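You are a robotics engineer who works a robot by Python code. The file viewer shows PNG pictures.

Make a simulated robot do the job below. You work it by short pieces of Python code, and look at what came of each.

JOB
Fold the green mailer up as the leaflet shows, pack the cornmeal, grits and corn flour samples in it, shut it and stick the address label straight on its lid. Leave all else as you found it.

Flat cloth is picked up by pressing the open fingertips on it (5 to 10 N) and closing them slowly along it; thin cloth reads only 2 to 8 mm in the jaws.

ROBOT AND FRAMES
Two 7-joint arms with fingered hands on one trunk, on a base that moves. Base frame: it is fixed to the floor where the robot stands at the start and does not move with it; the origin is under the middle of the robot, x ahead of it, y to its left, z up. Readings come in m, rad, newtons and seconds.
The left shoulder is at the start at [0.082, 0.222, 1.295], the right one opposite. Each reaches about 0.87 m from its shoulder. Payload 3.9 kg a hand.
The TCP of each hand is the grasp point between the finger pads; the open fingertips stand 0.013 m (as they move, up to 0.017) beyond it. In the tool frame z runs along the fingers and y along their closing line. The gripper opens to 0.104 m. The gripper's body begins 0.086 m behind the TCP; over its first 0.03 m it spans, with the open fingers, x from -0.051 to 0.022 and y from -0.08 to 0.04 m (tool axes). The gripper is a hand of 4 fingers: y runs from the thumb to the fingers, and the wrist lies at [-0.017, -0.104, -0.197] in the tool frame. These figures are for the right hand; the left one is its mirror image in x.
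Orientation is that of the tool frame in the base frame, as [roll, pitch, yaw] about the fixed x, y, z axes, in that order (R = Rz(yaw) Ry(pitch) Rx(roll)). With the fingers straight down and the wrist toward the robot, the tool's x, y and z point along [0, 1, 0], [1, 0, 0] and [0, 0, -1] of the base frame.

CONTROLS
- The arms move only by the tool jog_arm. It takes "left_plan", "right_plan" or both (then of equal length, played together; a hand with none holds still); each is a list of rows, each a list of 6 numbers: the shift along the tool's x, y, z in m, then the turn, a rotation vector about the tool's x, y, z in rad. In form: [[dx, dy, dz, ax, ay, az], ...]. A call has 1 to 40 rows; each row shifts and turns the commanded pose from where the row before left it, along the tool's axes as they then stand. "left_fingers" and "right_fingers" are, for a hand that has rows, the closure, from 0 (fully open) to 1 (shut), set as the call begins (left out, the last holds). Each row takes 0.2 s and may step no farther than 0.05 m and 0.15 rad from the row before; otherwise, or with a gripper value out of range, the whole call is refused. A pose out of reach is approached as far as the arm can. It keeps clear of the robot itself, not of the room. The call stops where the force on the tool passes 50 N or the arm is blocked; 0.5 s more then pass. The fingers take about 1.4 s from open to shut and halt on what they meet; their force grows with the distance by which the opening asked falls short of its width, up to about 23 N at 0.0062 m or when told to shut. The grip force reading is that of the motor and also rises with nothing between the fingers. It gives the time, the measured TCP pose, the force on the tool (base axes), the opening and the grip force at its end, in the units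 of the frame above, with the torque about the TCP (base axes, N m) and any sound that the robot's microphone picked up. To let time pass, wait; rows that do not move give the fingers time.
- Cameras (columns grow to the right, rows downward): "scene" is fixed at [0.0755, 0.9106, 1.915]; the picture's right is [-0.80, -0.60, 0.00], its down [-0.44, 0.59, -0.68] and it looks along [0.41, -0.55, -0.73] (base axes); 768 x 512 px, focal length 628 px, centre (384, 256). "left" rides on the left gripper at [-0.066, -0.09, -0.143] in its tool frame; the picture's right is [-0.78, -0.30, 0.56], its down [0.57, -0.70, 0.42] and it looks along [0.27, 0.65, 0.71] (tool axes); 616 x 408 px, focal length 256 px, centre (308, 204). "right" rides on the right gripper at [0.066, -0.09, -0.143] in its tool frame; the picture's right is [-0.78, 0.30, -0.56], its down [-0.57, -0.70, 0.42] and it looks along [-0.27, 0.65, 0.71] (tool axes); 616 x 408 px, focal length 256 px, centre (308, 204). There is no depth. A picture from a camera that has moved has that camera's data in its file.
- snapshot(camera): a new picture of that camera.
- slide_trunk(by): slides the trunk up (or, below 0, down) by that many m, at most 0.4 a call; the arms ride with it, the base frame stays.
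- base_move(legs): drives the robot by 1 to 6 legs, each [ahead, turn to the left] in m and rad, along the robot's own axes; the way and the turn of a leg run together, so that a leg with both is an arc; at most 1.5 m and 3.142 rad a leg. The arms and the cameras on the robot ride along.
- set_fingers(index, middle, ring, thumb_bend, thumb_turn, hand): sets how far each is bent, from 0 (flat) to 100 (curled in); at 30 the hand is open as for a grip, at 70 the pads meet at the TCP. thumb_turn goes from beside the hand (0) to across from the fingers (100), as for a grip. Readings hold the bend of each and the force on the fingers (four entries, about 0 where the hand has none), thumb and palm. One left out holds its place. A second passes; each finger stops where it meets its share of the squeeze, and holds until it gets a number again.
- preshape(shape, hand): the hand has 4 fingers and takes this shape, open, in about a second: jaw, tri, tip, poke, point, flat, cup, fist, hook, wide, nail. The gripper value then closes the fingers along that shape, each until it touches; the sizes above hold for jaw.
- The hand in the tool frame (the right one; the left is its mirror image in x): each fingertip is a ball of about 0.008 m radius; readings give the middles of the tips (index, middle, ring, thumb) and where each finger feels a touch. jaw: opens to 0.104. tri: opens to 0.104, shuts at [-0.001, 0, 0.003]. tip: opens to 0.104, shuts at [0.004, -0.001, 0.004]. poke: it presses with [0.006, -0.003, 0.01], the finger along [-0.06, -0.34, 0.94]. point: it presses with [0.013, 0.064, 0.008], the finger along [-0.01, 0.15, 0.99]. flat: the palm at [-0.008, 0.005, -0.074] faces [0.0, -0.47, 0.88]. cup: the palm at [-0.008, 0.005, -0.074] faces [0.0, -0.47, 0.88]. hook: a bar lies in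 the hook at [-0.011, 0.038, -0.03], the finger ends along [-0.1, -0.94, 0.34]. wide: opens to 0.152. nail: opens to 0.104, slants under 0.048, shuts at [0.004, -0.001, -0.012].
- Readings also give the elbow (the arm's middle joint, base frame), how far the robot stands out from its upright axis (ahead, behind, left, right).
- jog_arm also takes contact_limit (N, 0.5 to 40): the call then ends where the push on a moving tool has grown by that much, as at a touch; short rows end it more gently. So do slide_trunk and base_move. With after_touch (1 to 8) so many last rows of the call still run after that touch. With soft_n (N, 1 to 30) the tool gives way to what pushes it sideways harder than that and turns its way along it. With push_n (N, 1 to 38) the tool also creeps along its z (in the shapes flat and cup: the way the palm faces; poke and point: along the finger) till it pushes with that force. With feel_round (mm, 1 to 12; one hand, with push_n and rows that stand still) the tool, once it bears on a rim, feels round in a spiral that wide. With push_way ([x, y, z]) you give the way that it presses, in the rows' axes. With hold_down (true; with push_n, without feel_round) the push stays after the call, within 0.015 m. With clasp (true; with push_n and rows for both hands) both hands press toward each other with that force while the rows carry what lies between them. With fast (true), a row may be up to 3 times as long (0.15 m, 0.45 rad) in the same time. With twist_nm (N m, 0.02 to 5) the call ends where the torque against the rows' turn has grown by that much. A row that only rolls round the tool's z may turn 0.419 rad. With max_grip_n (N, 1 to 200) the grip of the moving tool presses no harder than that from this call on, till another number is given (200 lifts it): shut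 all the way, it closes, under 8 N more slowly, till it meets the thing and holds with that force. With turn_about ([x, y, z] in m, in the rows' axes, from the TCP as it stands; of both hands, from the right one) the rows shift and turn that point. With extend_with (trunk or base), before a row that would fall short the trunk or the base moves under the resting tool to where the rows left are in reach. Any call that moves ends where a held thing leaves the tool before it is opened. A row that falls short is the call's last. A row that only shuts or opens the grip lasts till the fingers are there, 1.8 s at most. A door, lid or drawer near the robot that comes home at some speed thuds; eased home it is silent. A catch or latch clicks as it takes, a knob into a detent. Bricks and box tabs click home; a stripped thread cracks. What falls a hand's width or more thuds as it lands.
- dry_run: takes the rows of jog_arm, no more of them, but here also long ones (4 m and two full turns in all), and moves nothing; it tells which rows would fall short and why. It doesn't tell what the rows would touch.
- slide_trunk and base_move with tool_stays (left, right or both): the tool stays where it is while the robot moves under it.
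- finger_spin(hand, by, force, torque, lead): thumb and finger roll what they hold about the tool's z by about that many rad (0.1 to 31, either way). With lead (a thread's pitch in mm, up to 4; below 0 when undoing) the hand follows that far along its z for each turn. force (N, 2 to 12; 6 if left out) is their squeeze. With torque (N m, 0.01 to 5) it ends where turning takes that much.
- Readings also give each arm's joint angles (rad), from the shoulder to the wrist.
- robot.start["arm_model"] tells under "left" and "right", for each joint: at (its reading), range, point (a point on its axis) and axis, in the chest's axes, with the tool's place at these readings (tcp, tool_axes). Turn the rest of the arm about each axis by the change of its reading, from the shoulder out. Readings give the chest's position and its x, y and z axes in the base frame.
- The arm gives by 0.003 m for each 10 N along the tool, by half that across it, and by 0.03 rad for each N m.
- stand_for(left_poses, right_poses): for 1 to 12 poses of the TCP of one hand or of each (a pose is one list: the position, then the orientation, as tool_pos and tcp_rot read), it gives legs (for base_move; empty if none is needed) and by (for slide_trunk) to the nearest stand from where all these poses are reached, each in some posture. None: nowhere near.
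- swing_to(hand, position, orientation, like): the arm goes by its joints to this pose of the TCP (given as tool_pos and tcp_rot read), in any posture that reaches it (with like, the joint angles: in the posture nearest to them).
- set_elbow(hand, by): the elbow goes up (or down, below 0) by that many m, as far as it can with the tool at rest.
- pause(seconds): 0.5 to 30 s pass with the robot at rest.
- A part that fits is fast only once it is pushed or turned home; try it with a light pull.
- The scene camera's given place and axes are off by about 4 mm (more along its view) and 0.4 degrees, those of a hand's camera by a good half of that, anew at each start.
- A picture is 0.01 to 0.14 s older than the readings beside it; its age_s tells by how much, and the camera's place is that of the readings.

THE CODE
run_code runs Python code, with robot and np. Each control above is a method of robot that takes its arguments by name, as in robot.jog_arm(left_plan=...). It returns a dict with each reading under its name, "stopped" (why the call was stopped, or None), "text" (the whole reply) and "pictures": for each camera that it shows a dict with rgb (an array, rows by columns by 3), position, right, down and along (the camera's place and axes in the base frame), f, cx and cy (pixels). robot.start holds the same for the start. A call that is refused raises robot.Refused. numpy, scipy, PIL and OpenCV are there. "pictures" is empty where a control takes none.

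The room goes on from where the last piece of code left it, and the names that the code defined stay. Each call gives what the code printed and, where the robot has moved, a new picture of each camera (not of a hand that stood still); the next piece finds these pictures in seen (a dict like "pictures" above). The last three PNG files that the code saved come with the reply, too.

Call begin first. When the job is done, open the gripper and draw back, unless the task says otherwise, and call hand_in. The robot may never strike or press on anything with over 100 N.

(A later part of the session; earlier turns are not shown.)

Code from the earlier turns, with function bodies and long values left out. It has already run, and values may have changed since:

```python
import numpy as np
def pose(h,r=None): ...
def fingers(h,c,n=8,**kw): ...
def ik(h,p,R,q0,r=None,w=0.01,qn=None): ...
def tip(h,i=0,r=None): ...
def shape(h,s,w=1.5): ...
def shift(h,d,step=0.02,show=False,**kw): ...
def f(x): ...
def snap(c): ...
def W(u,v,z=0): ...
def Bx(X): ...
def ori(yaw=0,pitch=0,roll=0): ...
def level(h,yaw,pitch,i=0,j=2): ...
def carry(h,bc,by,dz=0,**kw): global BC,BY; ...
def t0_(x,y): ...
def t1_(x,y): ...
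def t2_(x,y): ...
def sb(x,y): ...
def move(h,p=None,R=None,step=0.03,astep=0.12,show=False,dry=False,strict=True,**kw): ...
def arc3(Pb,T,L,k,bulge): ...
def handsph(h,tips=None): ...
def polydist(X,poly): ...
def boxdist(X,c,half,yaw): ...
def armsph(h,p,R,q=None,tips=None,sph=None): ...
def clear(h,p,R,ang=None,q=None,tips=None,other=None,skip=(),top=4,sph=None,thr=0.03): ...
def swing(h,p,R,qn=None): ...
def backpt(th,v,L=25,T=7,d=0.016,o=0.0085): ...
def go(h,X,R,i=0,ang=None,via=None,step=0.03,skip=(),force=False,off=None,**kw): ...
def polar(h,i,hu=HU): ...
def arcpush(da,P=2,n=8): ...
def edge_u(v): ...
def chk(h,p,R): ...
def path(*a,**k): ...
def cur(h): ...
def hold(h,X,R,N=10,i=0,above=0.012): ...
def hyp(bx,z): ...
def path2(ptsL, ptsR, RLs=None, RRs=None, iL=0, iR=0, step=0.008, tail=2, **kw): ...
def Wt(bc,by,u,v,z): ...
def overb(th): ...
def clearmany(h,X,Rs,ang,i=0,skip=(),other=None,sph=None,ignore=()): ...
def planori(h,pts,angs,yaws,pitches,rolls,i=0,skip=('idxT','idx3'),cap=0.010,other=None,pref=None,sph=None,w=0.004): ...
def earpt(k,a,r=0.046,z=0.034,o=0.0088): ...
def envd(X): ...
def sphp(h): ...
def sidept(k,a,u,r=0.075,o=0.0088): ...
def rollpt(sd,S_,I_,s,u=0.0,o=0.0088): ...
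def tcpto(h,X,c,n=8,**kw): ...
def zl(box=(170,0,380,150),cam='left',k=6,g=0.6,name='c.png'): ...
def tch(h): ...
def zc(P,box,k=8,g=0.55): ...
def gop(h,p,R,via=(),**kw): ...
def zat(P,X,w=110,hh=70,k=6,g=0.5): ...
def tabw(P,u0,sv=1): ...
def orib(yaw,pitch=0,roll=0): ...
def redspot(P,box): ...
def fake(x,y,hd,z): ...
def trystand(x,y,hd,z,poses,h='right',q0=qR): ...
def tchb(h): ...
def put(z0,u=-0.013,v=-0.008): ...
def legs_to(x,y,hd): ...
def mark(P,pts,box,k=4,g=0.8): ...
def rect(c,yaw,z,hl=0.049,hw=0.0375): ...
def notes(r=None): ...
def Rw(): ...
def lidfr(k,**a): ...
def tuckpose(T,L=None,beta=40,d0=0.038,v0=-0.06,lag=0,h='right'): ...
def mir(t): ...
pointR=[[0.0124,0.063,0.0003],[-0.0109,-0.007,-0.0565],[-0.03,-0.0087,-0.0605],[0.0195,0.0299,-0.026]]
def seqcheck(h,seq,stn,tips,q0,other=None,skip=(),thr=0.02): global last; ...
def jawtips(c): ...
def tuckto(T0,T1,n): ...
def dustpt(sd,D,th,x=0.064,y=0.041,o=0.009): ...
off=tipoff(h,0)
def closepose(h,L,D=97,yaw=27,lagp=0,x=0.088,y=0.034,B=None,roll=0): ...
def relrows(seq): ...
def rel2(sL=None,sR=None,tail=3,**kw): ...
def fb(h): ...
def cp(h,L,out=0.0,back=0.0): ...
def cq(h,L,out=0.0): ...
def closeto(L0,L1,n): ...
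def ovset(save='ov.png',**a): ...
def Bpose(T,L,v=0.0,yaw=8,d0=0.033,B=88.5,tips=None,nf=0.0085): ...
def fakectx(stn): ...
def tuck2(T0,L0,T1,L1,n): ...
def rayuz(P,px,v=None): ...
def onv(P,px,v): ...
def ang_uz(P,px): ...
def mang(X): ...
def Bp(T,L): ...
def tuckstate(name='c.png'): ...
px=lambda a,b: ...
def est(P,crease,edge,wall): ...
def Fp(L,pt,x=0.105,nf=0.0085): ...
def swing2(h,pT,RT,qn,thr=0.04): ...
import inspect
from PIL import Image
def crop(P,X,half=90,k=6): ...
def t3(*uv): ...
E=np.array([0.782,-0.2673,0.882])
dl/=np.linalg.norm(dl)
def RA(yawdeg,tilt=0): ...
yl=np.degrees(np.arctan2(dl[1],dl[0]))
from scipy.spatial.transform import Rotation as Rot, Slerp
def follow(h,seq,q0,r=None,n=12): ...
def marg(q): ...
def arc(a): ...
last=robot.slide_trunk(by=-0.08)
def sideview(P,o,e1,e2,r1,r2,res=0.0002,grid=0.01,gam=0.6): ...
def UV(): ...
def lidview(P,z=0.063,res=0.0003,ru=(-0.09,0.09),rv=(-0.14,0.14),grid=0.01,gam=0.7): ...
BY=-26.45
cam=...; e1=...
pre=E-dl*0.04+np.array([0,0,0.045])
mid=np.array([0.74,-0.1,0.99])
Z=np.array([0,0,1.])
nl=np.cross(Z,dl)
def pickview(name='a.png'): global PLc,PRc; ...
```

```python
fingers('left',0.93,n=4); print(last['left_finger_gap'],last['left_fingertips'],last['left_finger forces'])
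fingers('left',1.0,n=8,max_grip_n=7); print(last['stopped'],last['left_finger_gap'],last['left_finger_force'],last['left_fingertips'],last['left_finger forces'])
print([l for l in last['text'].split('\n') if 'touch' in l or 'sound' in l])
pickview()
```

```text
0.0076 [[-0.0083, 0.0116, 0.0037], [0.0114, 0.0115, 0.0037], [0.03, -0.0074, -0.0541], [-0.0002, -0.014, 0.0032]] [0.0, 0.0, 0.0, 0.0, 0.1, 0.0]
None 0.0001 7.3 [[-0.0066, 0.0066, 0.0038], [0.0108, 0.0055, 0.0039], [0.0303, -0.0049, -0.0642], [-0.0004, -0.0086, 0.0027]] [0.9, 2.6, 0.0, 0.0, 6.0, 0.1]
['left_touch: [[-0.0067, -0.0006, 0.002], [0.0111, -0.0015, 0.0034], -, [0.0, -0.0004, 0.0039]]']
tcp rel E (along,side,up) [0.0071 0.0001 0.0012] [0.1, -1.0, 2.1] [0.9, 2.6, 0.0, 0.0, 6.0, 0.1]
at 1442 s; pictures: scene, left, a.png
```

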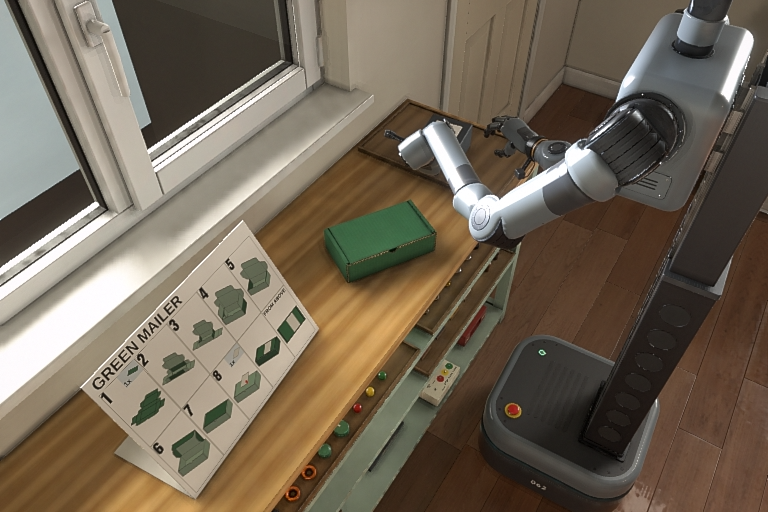

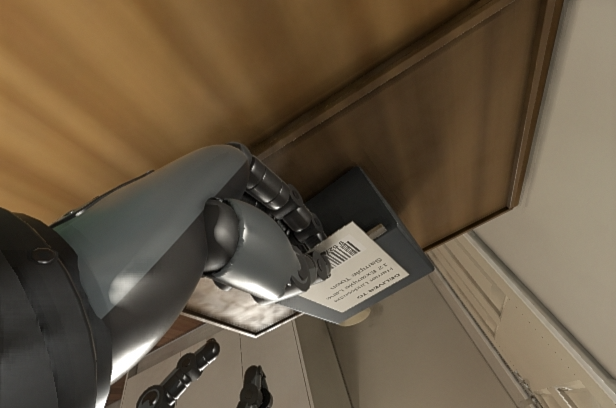

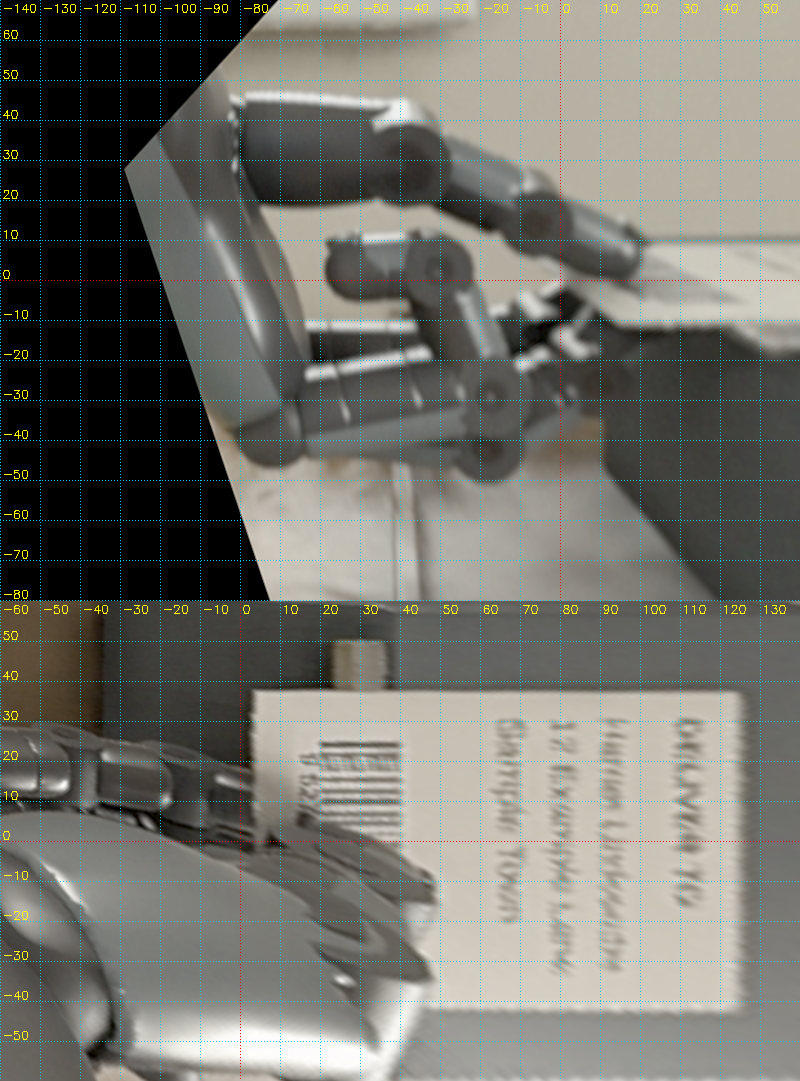

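```python
def rep(h='left'):
    F=np.array(last[h+'_wrist_force']); 
    print(last['stopped'],'F(al,side,up)',np.round([F@dl,F@nl,F[2]],1),'ff',last[h+'_finger forces'],[l for l in last['text'].split('\n') if h+'_touch' in l or 'sound' in l or 'heard' in l])
shift('left',Z*0.0008,step=0.002); rep()
for k in range(4):
    shift('left',-dl*0.001+Z*0.0005,step=0.002); rep()
    if np.linalg.norm(last['left_wrist_force'])>7: break
pickview()
```

```text
None F(al,side,up) [-0.2  1.7  1.8] ff [0.9, 2.9, 0.0, 0.0, 5.9, 0.0] ['left_touch: [[-0.0071, -0.0001, 0.0021], [0.011, -0.0008, 0.0029], -, [0.0001, -0.0006, 0.0029]]']
None F(al,side,up) [-0.6  0.2  0.1] ff [1.9, 2.8, 0.0, 0.0, 5.1, 0.0] ['left_touch: [[-0.0064, -0.0002, 0.0016], [0.0111, 0.0002, 0.0026], -, [0.0001, -0.0003, 0.003]]']
None F(al,side,up) [0.3 1.1 0.5] ff [1.8, 2.9, 0.1, 0.1, 5.1, 0.1] ['left_touch: [[-0.0073, 0.0001, 0.0025], [0.0119, -0.0006, 0.0031], -, [0.0009, -0.0007, 0.0032]]']
None F(al,side,up) [-0.3  0.5  0.4] ff [1.9, 2.7, 0.0, 0.0, 5.0, 0.0] ['left_touch: [[-0.0077, 0.0014, 0.0017], [0.011, 0.0004, 0.0029], -, [-0.0001, -0.0004, 0.0035]]']
None F(al,side,up) [-0.2  1.4  0.1] ff [2.2, 2.7, 0.1, 0.1, 4.9, 0.0] ['left_touch: [[-0.0084, 0.001, 0.002], [0.0116, -0.0007, 0.0029], -, [0.0002, -0.0007, 0.0031]]']
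tcp rel E (along,side,up) [0.0045 0.0004 0.0034] [1.3, 0.5, 0.1] [2.2, 2.7, 0.1, 0.1, 4.9, 0.0]
at 1444 s; pictures: scene, left, a.png
```

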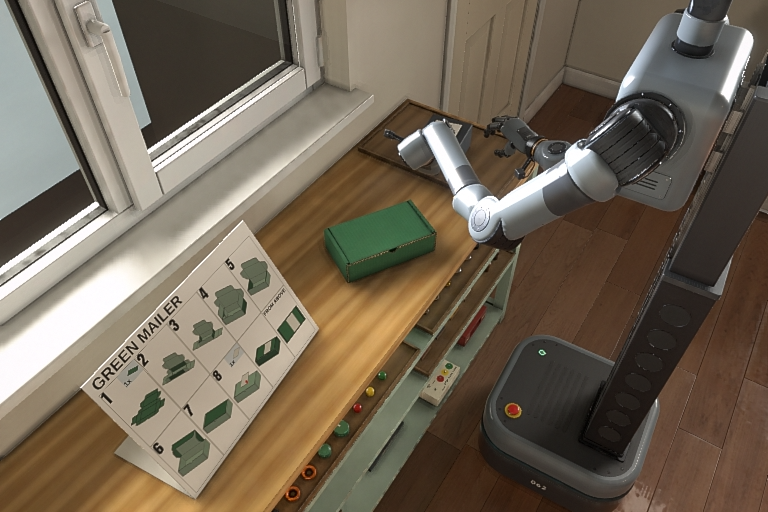

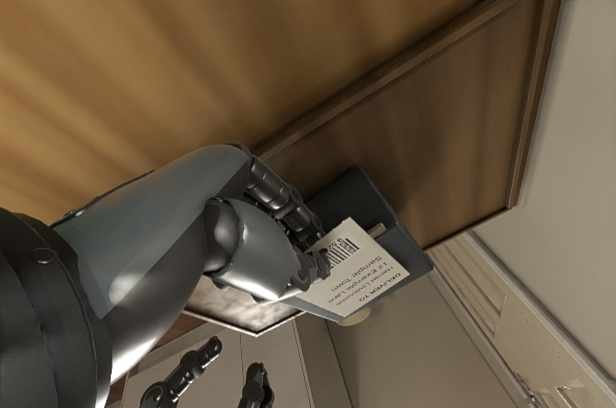

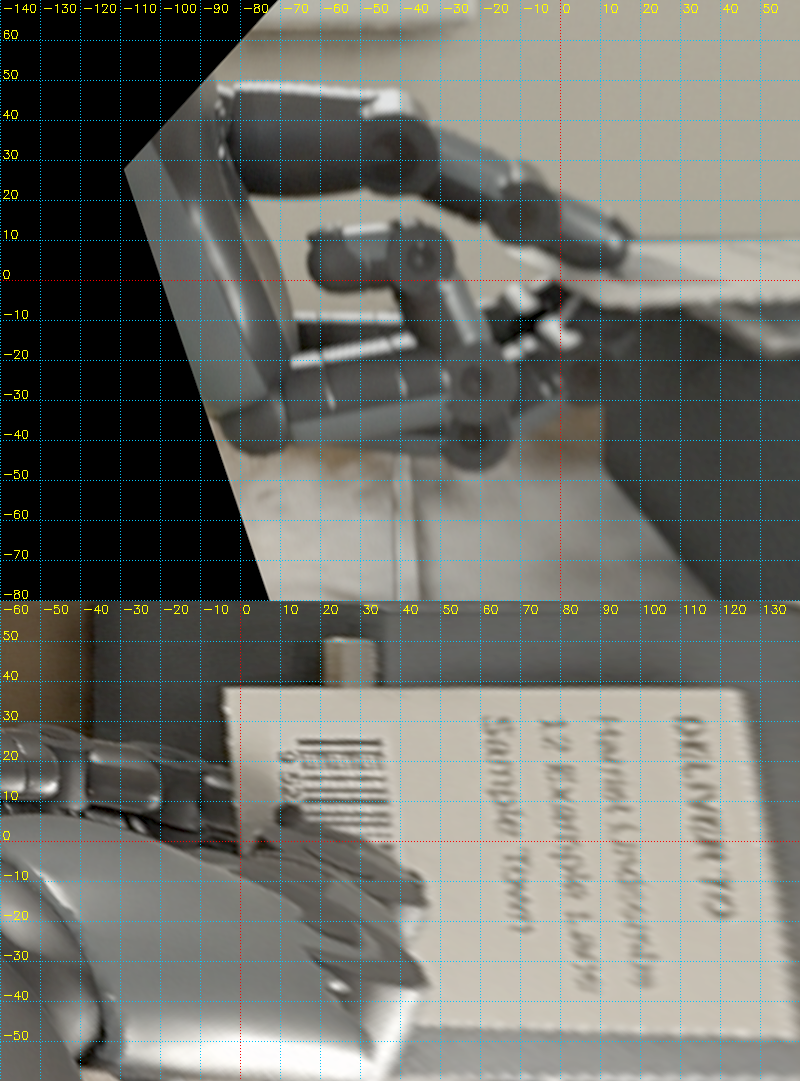

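```python
shift('left',-dl*0.012+Z*0.015,step=0.004); rep()
shift('left',-dl*0.02+Z*0.03,step=0.008); rep()
PRc=snap('right');PLc=snap('left')
Image.fromarray(PRc['rgb']).resize((1232,816),Image.LANCZOS).save('a.png')
Image.fromarray(PLc['rgb']).crop((250,180,470,350)).resize((1100,850),Image.LANCZOS).save('b.png')
```

```text
None F(al,side,up) [ 0.7  0.3 -0.3] ff [2.7, 2.5, 0.0, 0.1, 5.1, 0.1] ['left_touch: [[-0.0085, -0.0002, 0.0027], [0.0113, -0.0005, 0.0033], -, [-0.0004, -0.0009, 0.0039]]']
None F(al,side,up) [-0.2  0.5 -0.1] ff [2.7, 2.4, 0.0, 0.0, 5.1, 0.0] ['left_touch: [[-0.0074, 0.0005, 0.0033], [0.0113, -0.0018, 0.0026], -, [-0.0008, -0.0015, 0.0037]]']
at 1447 s; pictures: scene, left, a.png, b.png
```

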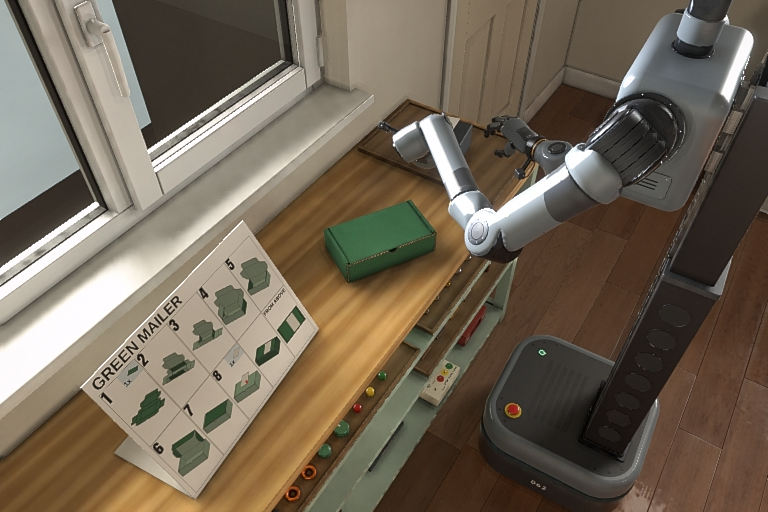

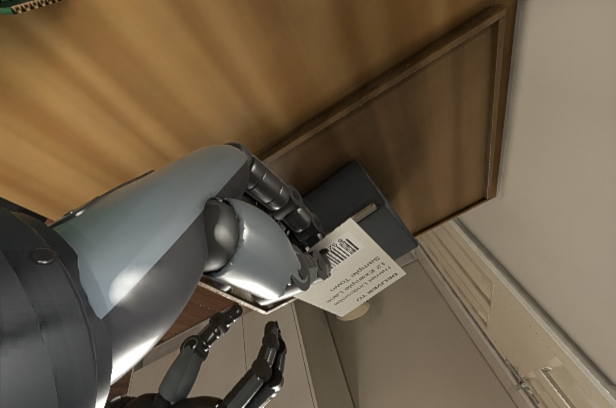

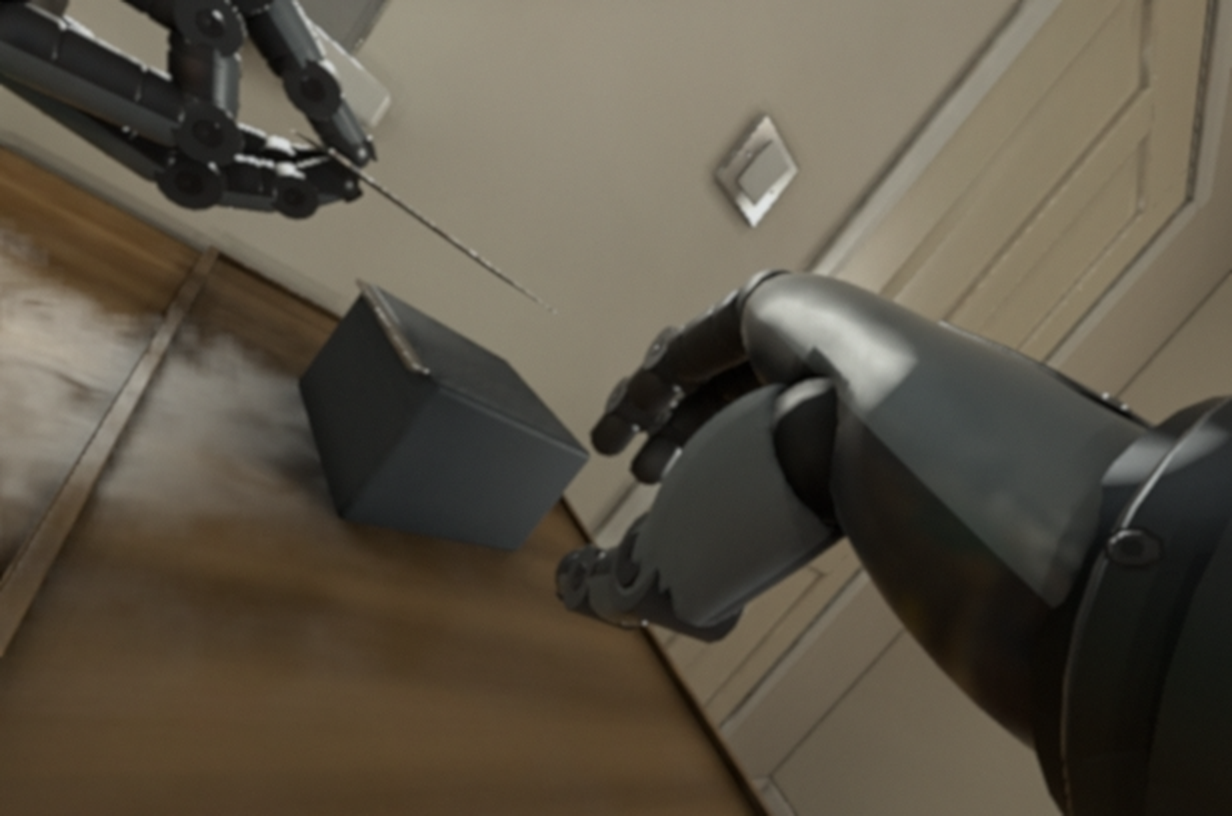

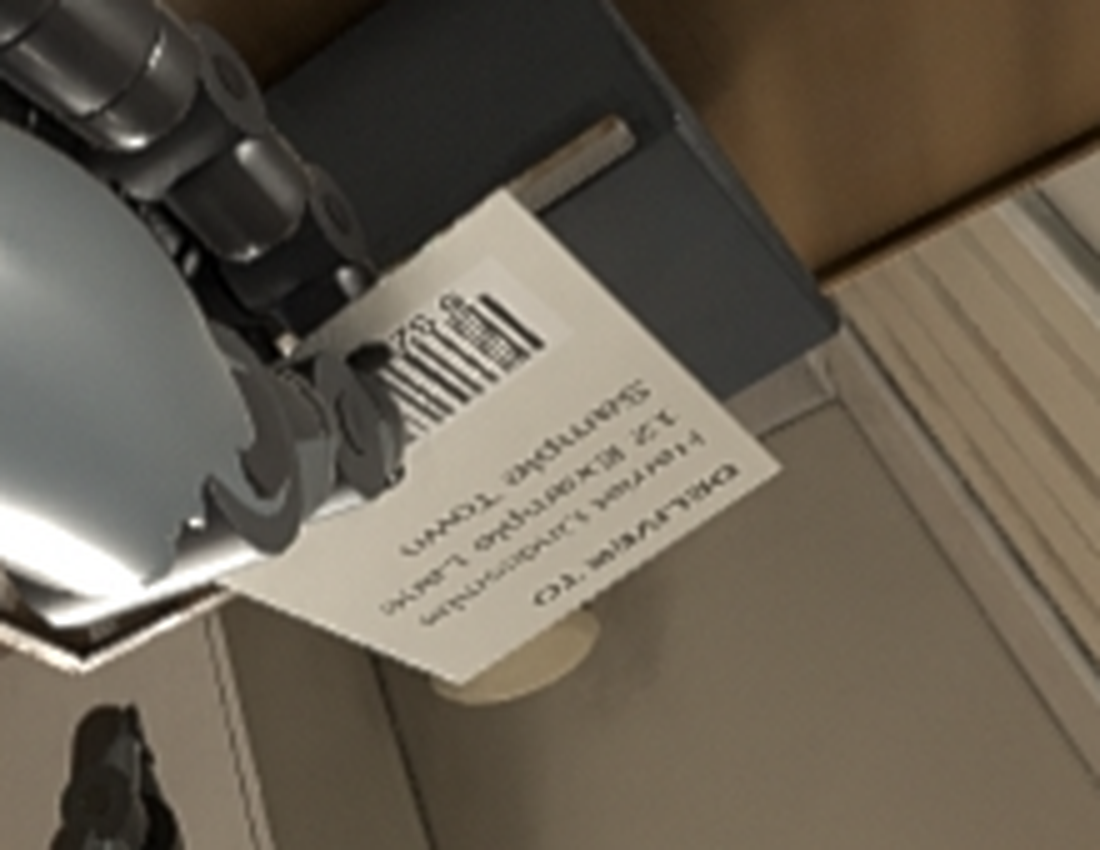

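```python
move('left',np.array([0.755,-0.17,0.985]),RA(yl+5,10),step=0.012,astep=0.05); rep()
move('left',np.array([0.71,-0.04,0.985]),RA(-50,18),step=0.012,astep=0.05); rep()
ph=W(-0.04,-0.0195,0.155)
move('left',ph,RA(BY,24),step=0.012,astep=0.05); rep()
print(last['left_joint angles'],pose('left')[0]-ph)
PLc=snap('left')
Image.fromarray(PLc['rgb']).crop((230,60,530,360)).resize((1050,1050),Image.LANCZOS).save('b.png')
```

```text
None F(al,side,up) [-0.2  0.  -0.6] ff [2.8, 2.4, 0.0, 0.0, 5.1, 0.0] ['left_touch: [[-0.0084, -0.0003, 0.0035], [0.0103, -0.0009, 0.0034], -, [0.0002, -0.0007, 0.0029]]']
None F(al,side,up) [0.7 0.6 0. ] ff [2.8, 1.8, 0.0, 0.1, 4.8, 0.0] ['left_touch: [[-0.0074, 0.0001, 0.0021], [0.0108, -0.0017, 0.0025], -, [-0.0005, -0.0007, 0.0027]]']
None F(al,side,up) [ 0.5 -0.2 -0.9] ff [2.8, 1.9, 0.0, 0.0, 4.8, 0.0] ['left_touch: [[-0.008, 0.0007, 0.0021], [0.0109, -0.0013, 0.0027], -, [0.0008, -0.0011, 0.0031]]']
[-0.152, 0.34, -0.201, 2.238, 0.433, -1.496, 2.941] [ 1.38771785e-03  2.10521170e-04 -1.11022302e-16]
at 1454 s; pictures: scene, left, b.png
```

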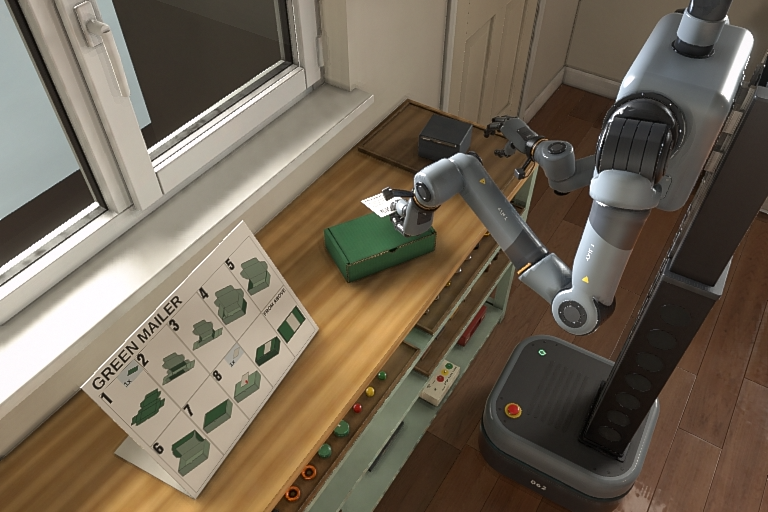

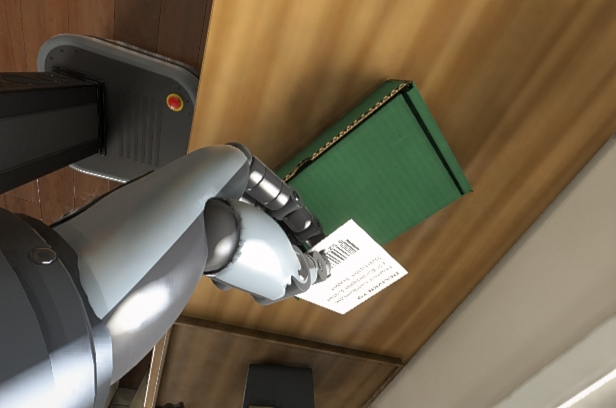

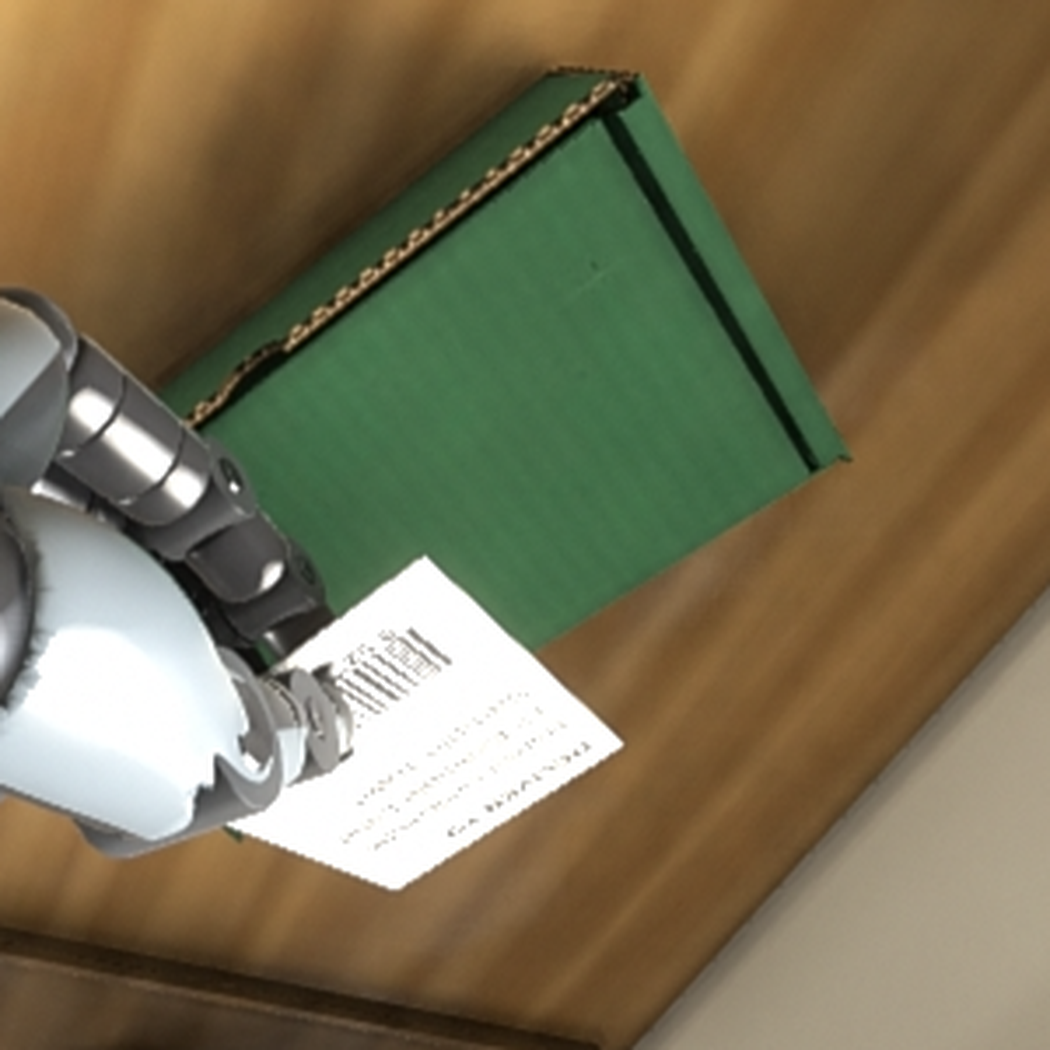

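```python
from scipy.ndimage import map_coordinates
from scipy.optimize import least_squares
def pj(P,X):
    d=np.atleast_2d(X)-np.array(P['position']); z=d@np.array(P['along'])
    return np.column_stack([P['cx']+P['f']*(d@np.array(P['right']))/z-0.5,P['cy']+P['f']*(d@np.array(P['down']))/z-0.5])
def lin(img): return (img.astype(float)/255)
def edgepts(ch,a,b,inside,n=25,w=4,sign=1,thr=0.04):
    # a,b pixel coords; inside: a pixel on the inner side; sign=+1: channel higher inside
    a,b=np.array(a,float),np.array(b,float); t=(b-a)/np.linalg.norm(b-a); nn=np.array([-t[1],t[0]])
    if (np.array(inside)-a)@nn<0: nn=-nn
    out=[]; s=np.arange(-w,w+1e-6,0.1)
    for f in np.linspace(0,1,n):
        c=a+(b-a)*f
        pr=np.mean([map_coordinates(ch,[(c+t*k)[1]+s*nn[1],(c+t*k)[0]+s*nn[0]],order=1) for k in (-1,0,1)],0)
        gq=sign*(pr[10:]-pr[:-10]); i=np.argmax(gq)
        if gq[i]<thr or i<3 or i>len(gq)-4: continue
        lo,hi=max(0,i-8),min(len(gq),i+9); ww=np.clip(gq[lo:hi]-0.4*gq[i],0,None)
        out.append(c+nn*((s[5:-5][lo:hi]*ww).sum()/ww.sum()))
    return np.array(out)
def dline(P,A,B,pts):
    a,b=pj(P,np.array([A,B])); t=(b-a)/np.linalg.norm(b-a)
    return (pts-a)@np.array([-t[1],t[0]])
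def toolcam(P,h='left'):
    p,R=pose(h); Q=dict(P)
    Q['position']=R.T@(np.array(P['position'])-p)
    for k in('right','down','along'): Q[k]=R.T@np.array(P[k])
    return Q
Q=toolcam(PLc); print({k:np.round(Q[k],4) for k in('position','right','down','along')},Q['f'],Q['cx'],Q['cy'])
LW,LL=0.076,0.114
def labcorn(x,w=None,l=None):
    w=w or LW; l=l or LL
    Rr=Rot.from_rotvec(x[3:6]).as_matrix(); o=np.array(x[:3])   # o = centre of the near edge, tool frame
    return np.array([o+Rr@np.array(c) for c in [(-w/2,0,0),(-w/2,0,l),(w/2,0,l),(w/2,0,0)]])
c3=[(230+426/3.5-.5,60+556/3.5-.5),(230+623/3.5-.5,60+744/3.5-.5),(230+397/3.5-.5,60+890/3.5-.5)]
def labedges(P,x,Q):
    ch=lin(P['rgb'])[...,2]; C=labcorn(x); cen=pj(Q,C.mean(0))[0]; E_=[]
    for i,j,f0,f1 in [(0,1,0.04,0.96),(1,2,0.04,0.96),(2,3,0.04,0.5),(3,0,0.72,0.96)]:
        a,b=pj(Q,np.array([C[i]+(C[j]-C[i])*f0,C[i]+(C[j]-C[i])*f1]))
        E_.append((i,j,edgepts(ch,a,b,cen,n=int(np.linalg.norm(b-a)/2),w=3)))
    return E_
x=least_squares(lambda x:np.r_[(pj(Q,labcorn(x)[:3])-np.array(c3)).ravel(),0.01*(x[3:])],np.array([0,0,-0.008,0,0,0.])).x
print(x.round(4))
def fitlab(P,x,Q,free=False):
    for it in range(2):
        E_=labedges(P,x,Q)
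        def r(y):
            C=labcorn(y,*(y[6:8] if free else (None,None)))
            rr=[dline(Q,C[i],C[j],pts) for i,j,pts in E_]
            if free: rr.append([(y[6]-0.076)/0.0001])
            return np.concatenate(rr)
        s=least_squares(r,np.r_[x[:6],LW,LL] if free else x[:6],loss='soft_l1',f_scale=0.3); x=s.x
    cov=np.linalg.inv(s.jac.T@s.jac)*np.mean(s.fun**2)
    return x,np.sqrt(np.diag(cov)),np.sqrt(np.mean(s.fun**2))
for free in (False,True):
    y,sd,rms=fitlab(PLc,x,Q,free); print(y[:3].round(4),np.degrees(y[3:6]).round(2),y[6:].round(4),sd.round(4),rms)
xl=fitlab(PLc,x,Q)[0]
```

```text
{'position': array([-0.0661, -0.0895, -0.1443]), 'right': array([-0.7765, -0.2982,  0.5551]), 'down': array([ 0.5725, -0.702 ,  0.4237]), 'along': array([0.2633, 0.6468, 0.7158])} 256.3 308.0 204.0
[-0.0014 -0.0008 -0.008   0.0774  0.0051 -0.0562]
[-0.0019 -0.0026 -0.0114] [ 4.26  0.07 -2.81] [] [0.     0.0001 0.0001 0.0004 0.0004 0.0007] 0.08865211448182243
[-0.0019 -0.0024 -0.0112] [ 4.39  0.03 -2.79] [0.076  0.1135] [0.0001 0.0002 0.0002 0.0022 0.0008 0.0007 0.     0.0004] 0.08801341939298096
at 1454 s; pictures: none, as the robot has not moved
```

```python
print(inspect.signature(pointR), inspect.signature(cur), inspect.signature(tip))
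Rrel=Rot.from_rotvec(xl[3:6]).as_matrix()
def lefthold(u=0.057,v=-0.0195,z=0.063,th=22,dyaw=0,droll=0,far=None):
    Rl=RA(BY+dyaw,th)@Rot.from_euler('z',droll,degrees=True).as_matrix()
    Rt=Rl@Rrel.T
    return W(u,v,z)-Rt@(FAR if far is None else far),Rt
Cl=labcorn(xl); cam=Q['position']
FAR=cam+((Cl[1]+Cl[2])/2-cam)*1.015; print(FAR)
pF,RF=lefthold()
qF,e1,e2=ik('left',pF,RF,np.array(last['left_joint angles'])); print(Bx(pF),qF.round(2),e1)
off=np.array([0.013,0.0635,0.0])
for yaw in (60,75,90,105):
  for pit in (0,-15,-30):
    R=ori(yaw,pit); p=W(0.049,-0.0195,0.075)-R@off
    q,e1,e2=ik('right',p,R,np.array([0.2,0.4,-0.8,1.7,-0.2,-0.8,0.2]))
    camp=Bx(p+R@np.array([0.066,-0.09,-0.143])); wr=Bx(p+R@np.array([-0.017,-0.104,-0.197]))
    print(yaw,pit,q.round(2),round(e1,4),'cam',camp.round(3),'wr',wr.round(3))
print('left cam',Bx(pF+RF@cam).round(3),'wrist',Bx(pF+RF@np.array([0.017,-0.104,-0.197])).round(3))
```

```text
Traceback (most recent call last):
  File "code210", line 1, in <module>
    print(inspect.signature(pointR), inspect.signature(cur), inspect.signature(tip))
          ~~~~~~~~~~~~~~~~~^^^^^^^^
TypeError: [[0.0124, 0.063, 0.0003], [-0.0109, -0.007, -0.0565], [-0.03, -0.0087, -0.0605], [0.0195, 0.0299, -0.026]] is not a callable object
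at 1454 s; pictures: none, as the robot has not moved
```

```python
Rrel=Rot.from_rotvec(xl[3:6]).as_matrix()
def lefthold(u=0.057,v=-0.0195,z=0.063,th=22,dyaw=0,droll=0,far=None):
    Rl=RA(BY+dyaw,th)@Rot.from_euler('z',droll,degrees=True).as_matrix()
    Rt=Rl@Rrel.T
    return W(u,v,z)-Rt@(FAR if far is None else far),Rt
Cl=labcorn(xl); cam=Q['position']
FAR=cam+((Cl[1]+Cl[2])/2-cam)*1.015; print(FAR)
pF,RF=lefthold()
qF,e1,e2=ik('left',pF,RF,np.array(last['left_joint angles'])); print(Bx(pF),qF.round(2),e1)
off=np.array(pointR[0])
for yaw in (60,75,90,105):
  for pit in (0,-15,-30):
    R=ori(yaw,pit); p=W(0.049,-0.0195,0.075)-R@off
    q,e1,e2=ik('right',p,R,np.array([0.2,0.4,-0.8,1.7,-0.2,-0.8,0.2]))
    camp=Bx(p+R@np.array([0.066,-0.09,-0.143])); wr=Bx(p+R@np.array([-0.017,-0.104,-0.197]))
    print(yaw,pit,q.round(2),round(e1,4),'cam',camp.round(3),'wr',wr.round(3))
print('left cam',Bx(pF+RF@cam).round(3),'wrist',Bx(pF+RF@np.array([0.017,-0.104,-0.197])).round(3))
```

```text
[-0.00101    -0.00986117  0.10597534]
[-0.04242061 -0.02035406  0.10099802] [-0.19  0.34 -0.27  2.13  0.36 -1.38  2.9 ] 3.1119032819560234e-06
60 0 [ 0.35 -0.07 -0.8   1.45 -0.09 -1.14  0.48] 0.0 cam [-0.074 -0.125  0.218] wr [-0.009 -0.179  0.272]
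60 -15 [ 0.17 -0.04 -0.82  1.46 -0.35 -0.78  0.57] 0.0 cam [-0.09  -0.153  0.174] wr [-0.032 -0.218  0.222]
60 -30 [-0.13 -0.34 -0.53  1.33 -0.64 -0.25  0.3 ] 0.0 cam [-0.099 -0.17   0.123] wr [-0.047 -0.245  0.162]
75 0 [ 0.43  0.05 -0.79  1.48  0.22 -1.09  0.21] 0.0 cam [-0.042 -0.153  0.218] wr [ 0.034 -0.188  0.272]
75 -15 [ 0.3   0.13 -0.84  1.52  0.1  -0.72  0.27] 0.0 cam [-0.051 -0.184  0.174] wr [ 0.022 -0.232  0.222]
75 -30 [ 0.16  0.1  -0.8   1.42 -0.06 -0.3   0.27] 0.0 cam [-0.056 -0.203  0.123] wr [ 0.014 -0.262  0.162]
90 0 [ 0.54  0.12 -0.78  1.44  0.53 -1.06 -0.1 ] 0.0 cam [-0.005 -0.172  0.218] wr [ 0.078 -0.186  0.272]
90 -15 [ 0.47  0.28 -0.88  1.5   0.6  -0.67 -0.09] 0.0 cam [-0.005 -0.204  0.174] wr [ 0.078 -0.232  0.222]
90 -30 [ 0.54  0.42 -1.16  1.38  0.35 -0.1   0.35] 0.0 cam [-0.005 -0.224  0.123] wr [ 0.078 -0.263  0.162]
105 0 [ 0.64  0.1  -0.69  1.29  0.78 -1.11 -0.5 ] 0.0 cam [ 0.037 -0.181  0.218] wr [ 0.121 -0.173  0.272]
105 -15 [ 0.52  0.15 -0.64  1.34  0.98 -0.88 -0.72] 0.0 cam [ 0.045 -0.212  0.174] wr [ 0.132 -0.217  0.222]
105 -30 [ 0.41  0.02 -0.39  1.24  1.2  -0.86 -1.18] 0.0001 cam [ 0.05  -0.231  0.123] wr [ 0.14  -0.247  0.162]
left cam [-0.131  0.041  0.248] wrist [-0.173 -0.043  0.281]
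at 1454 s; pictures: none, as the robot has not moved
```

```python
p,R=pose('right')
gop('right',p+np.array([0.0,0.0,0.10]),R)
shape('right','point'); print(last['right_fingertips'])
RP=ori(82,-8)
ph_r=W(0.055,-0.115,0.16)-RP@off
swing2('right',ph_r,RP,np.array([0.4,0.2,-0.85,1.6,0.3,-0.9,0.1]))
print(last['stopped'],last['right_joint angles'],last['right_elbow'],Bx(tip('right',0)))
rep()
PRc=snap('right'); Image.fromarray(PRc['rgb']).resize((1232,816),Image.LANCZOS).save('a.png')
```

```text
[[0.0123, 0.0636, -0.0002], [-0.0111, -0.0068, -0.056], [-0.0296, -0.0107, -0.0609], [0.0185, 0.0298, -0.0261]]
[-0.41  0.45 -0.67  2.16 -1.28 -1.16  1.5 ] -> [ 0.27  0.4  -0.72  2.03  0.44 -1.13  0.09] 0.0
[ 0.29  0.42 -0.74  2.02  0.44 -1.12  0.11]
None [0.286, 0.417, -0.735, 2.025, 0.443, -1.119, 0.113] [0.4053, -0.4958, 1.0433] [ 0.05560367 -0.11443027  0.1609968 ]
None F(al,side,up) [ 0.   0.1 -0.3] ff [2.8, 1.8, 0.1, 0.0, 4.8, 0.0] ['left_touch: [[-0.0084, 0.0006, 0.0018], [0.01, -0.0007, 0.0029], -, [0.0, -0.0012, 0.0031]]']
at 1461 s; pictures: scene, right, a.png
```

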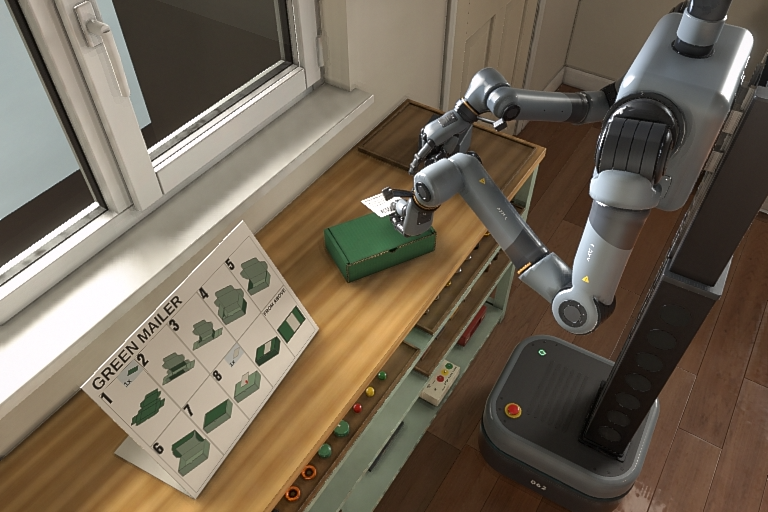

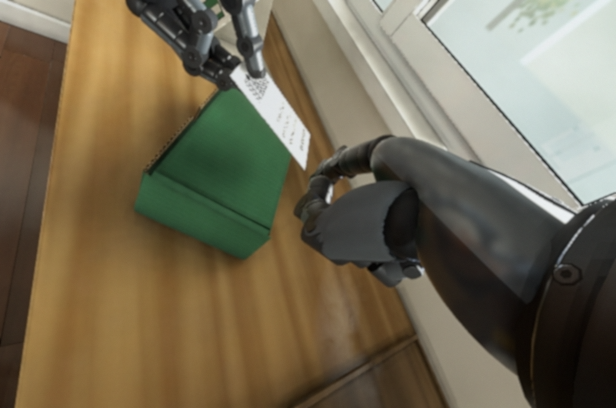

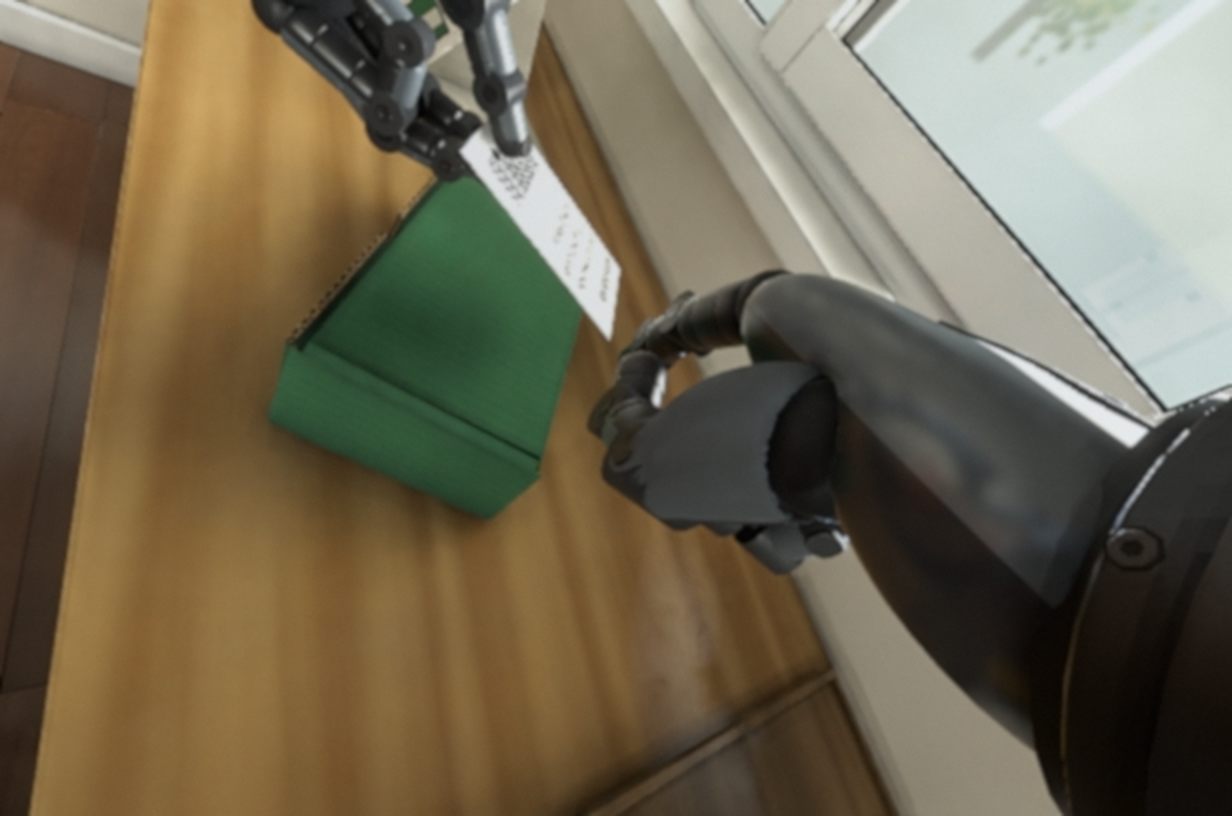

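```python
p1,R1=lefthold(z=0.063+0.012)
move('left',p1,R1,step=0.008,astep=0.03); rep()
print(last['left_joint angles'],Bx(pose('left')[0]+pose('left')[1]@FAR))
go('right',W(0.062,-0.125,0.125),RP,i=0)
PLc=snap('left');PRc=snap('right')
Image.fromarray(PLc['rgb']).crop((230,40,530,340)).resize((1050,1050),Image.LANCZOS).save('b.png')
Image.fromarray(PRc['rgb']).crop((90,0,390,300)).resize((1050,1050),Image.LANCZOS).save('a.png')
```

```text
None F(al,side,up) [-0.2 -0.2  0.3] ff [2.8, 1.9, 0.0, 0.0, 4.9, 0.0] ['left_touch: [[-0.0078, 0.0, 0.0016], [0.0107, -0.0005, 0.0032], -, [0.0002, -0.0012, 0.003]]']
[-0.192, 0.225, -0.211, 2.147, 0.304, -1.449, 2.817] [ 0.05647996 -0.0197818   0.0753406 ]
at 1464 s; pictures: scene, right, left, b.png, a.png
```

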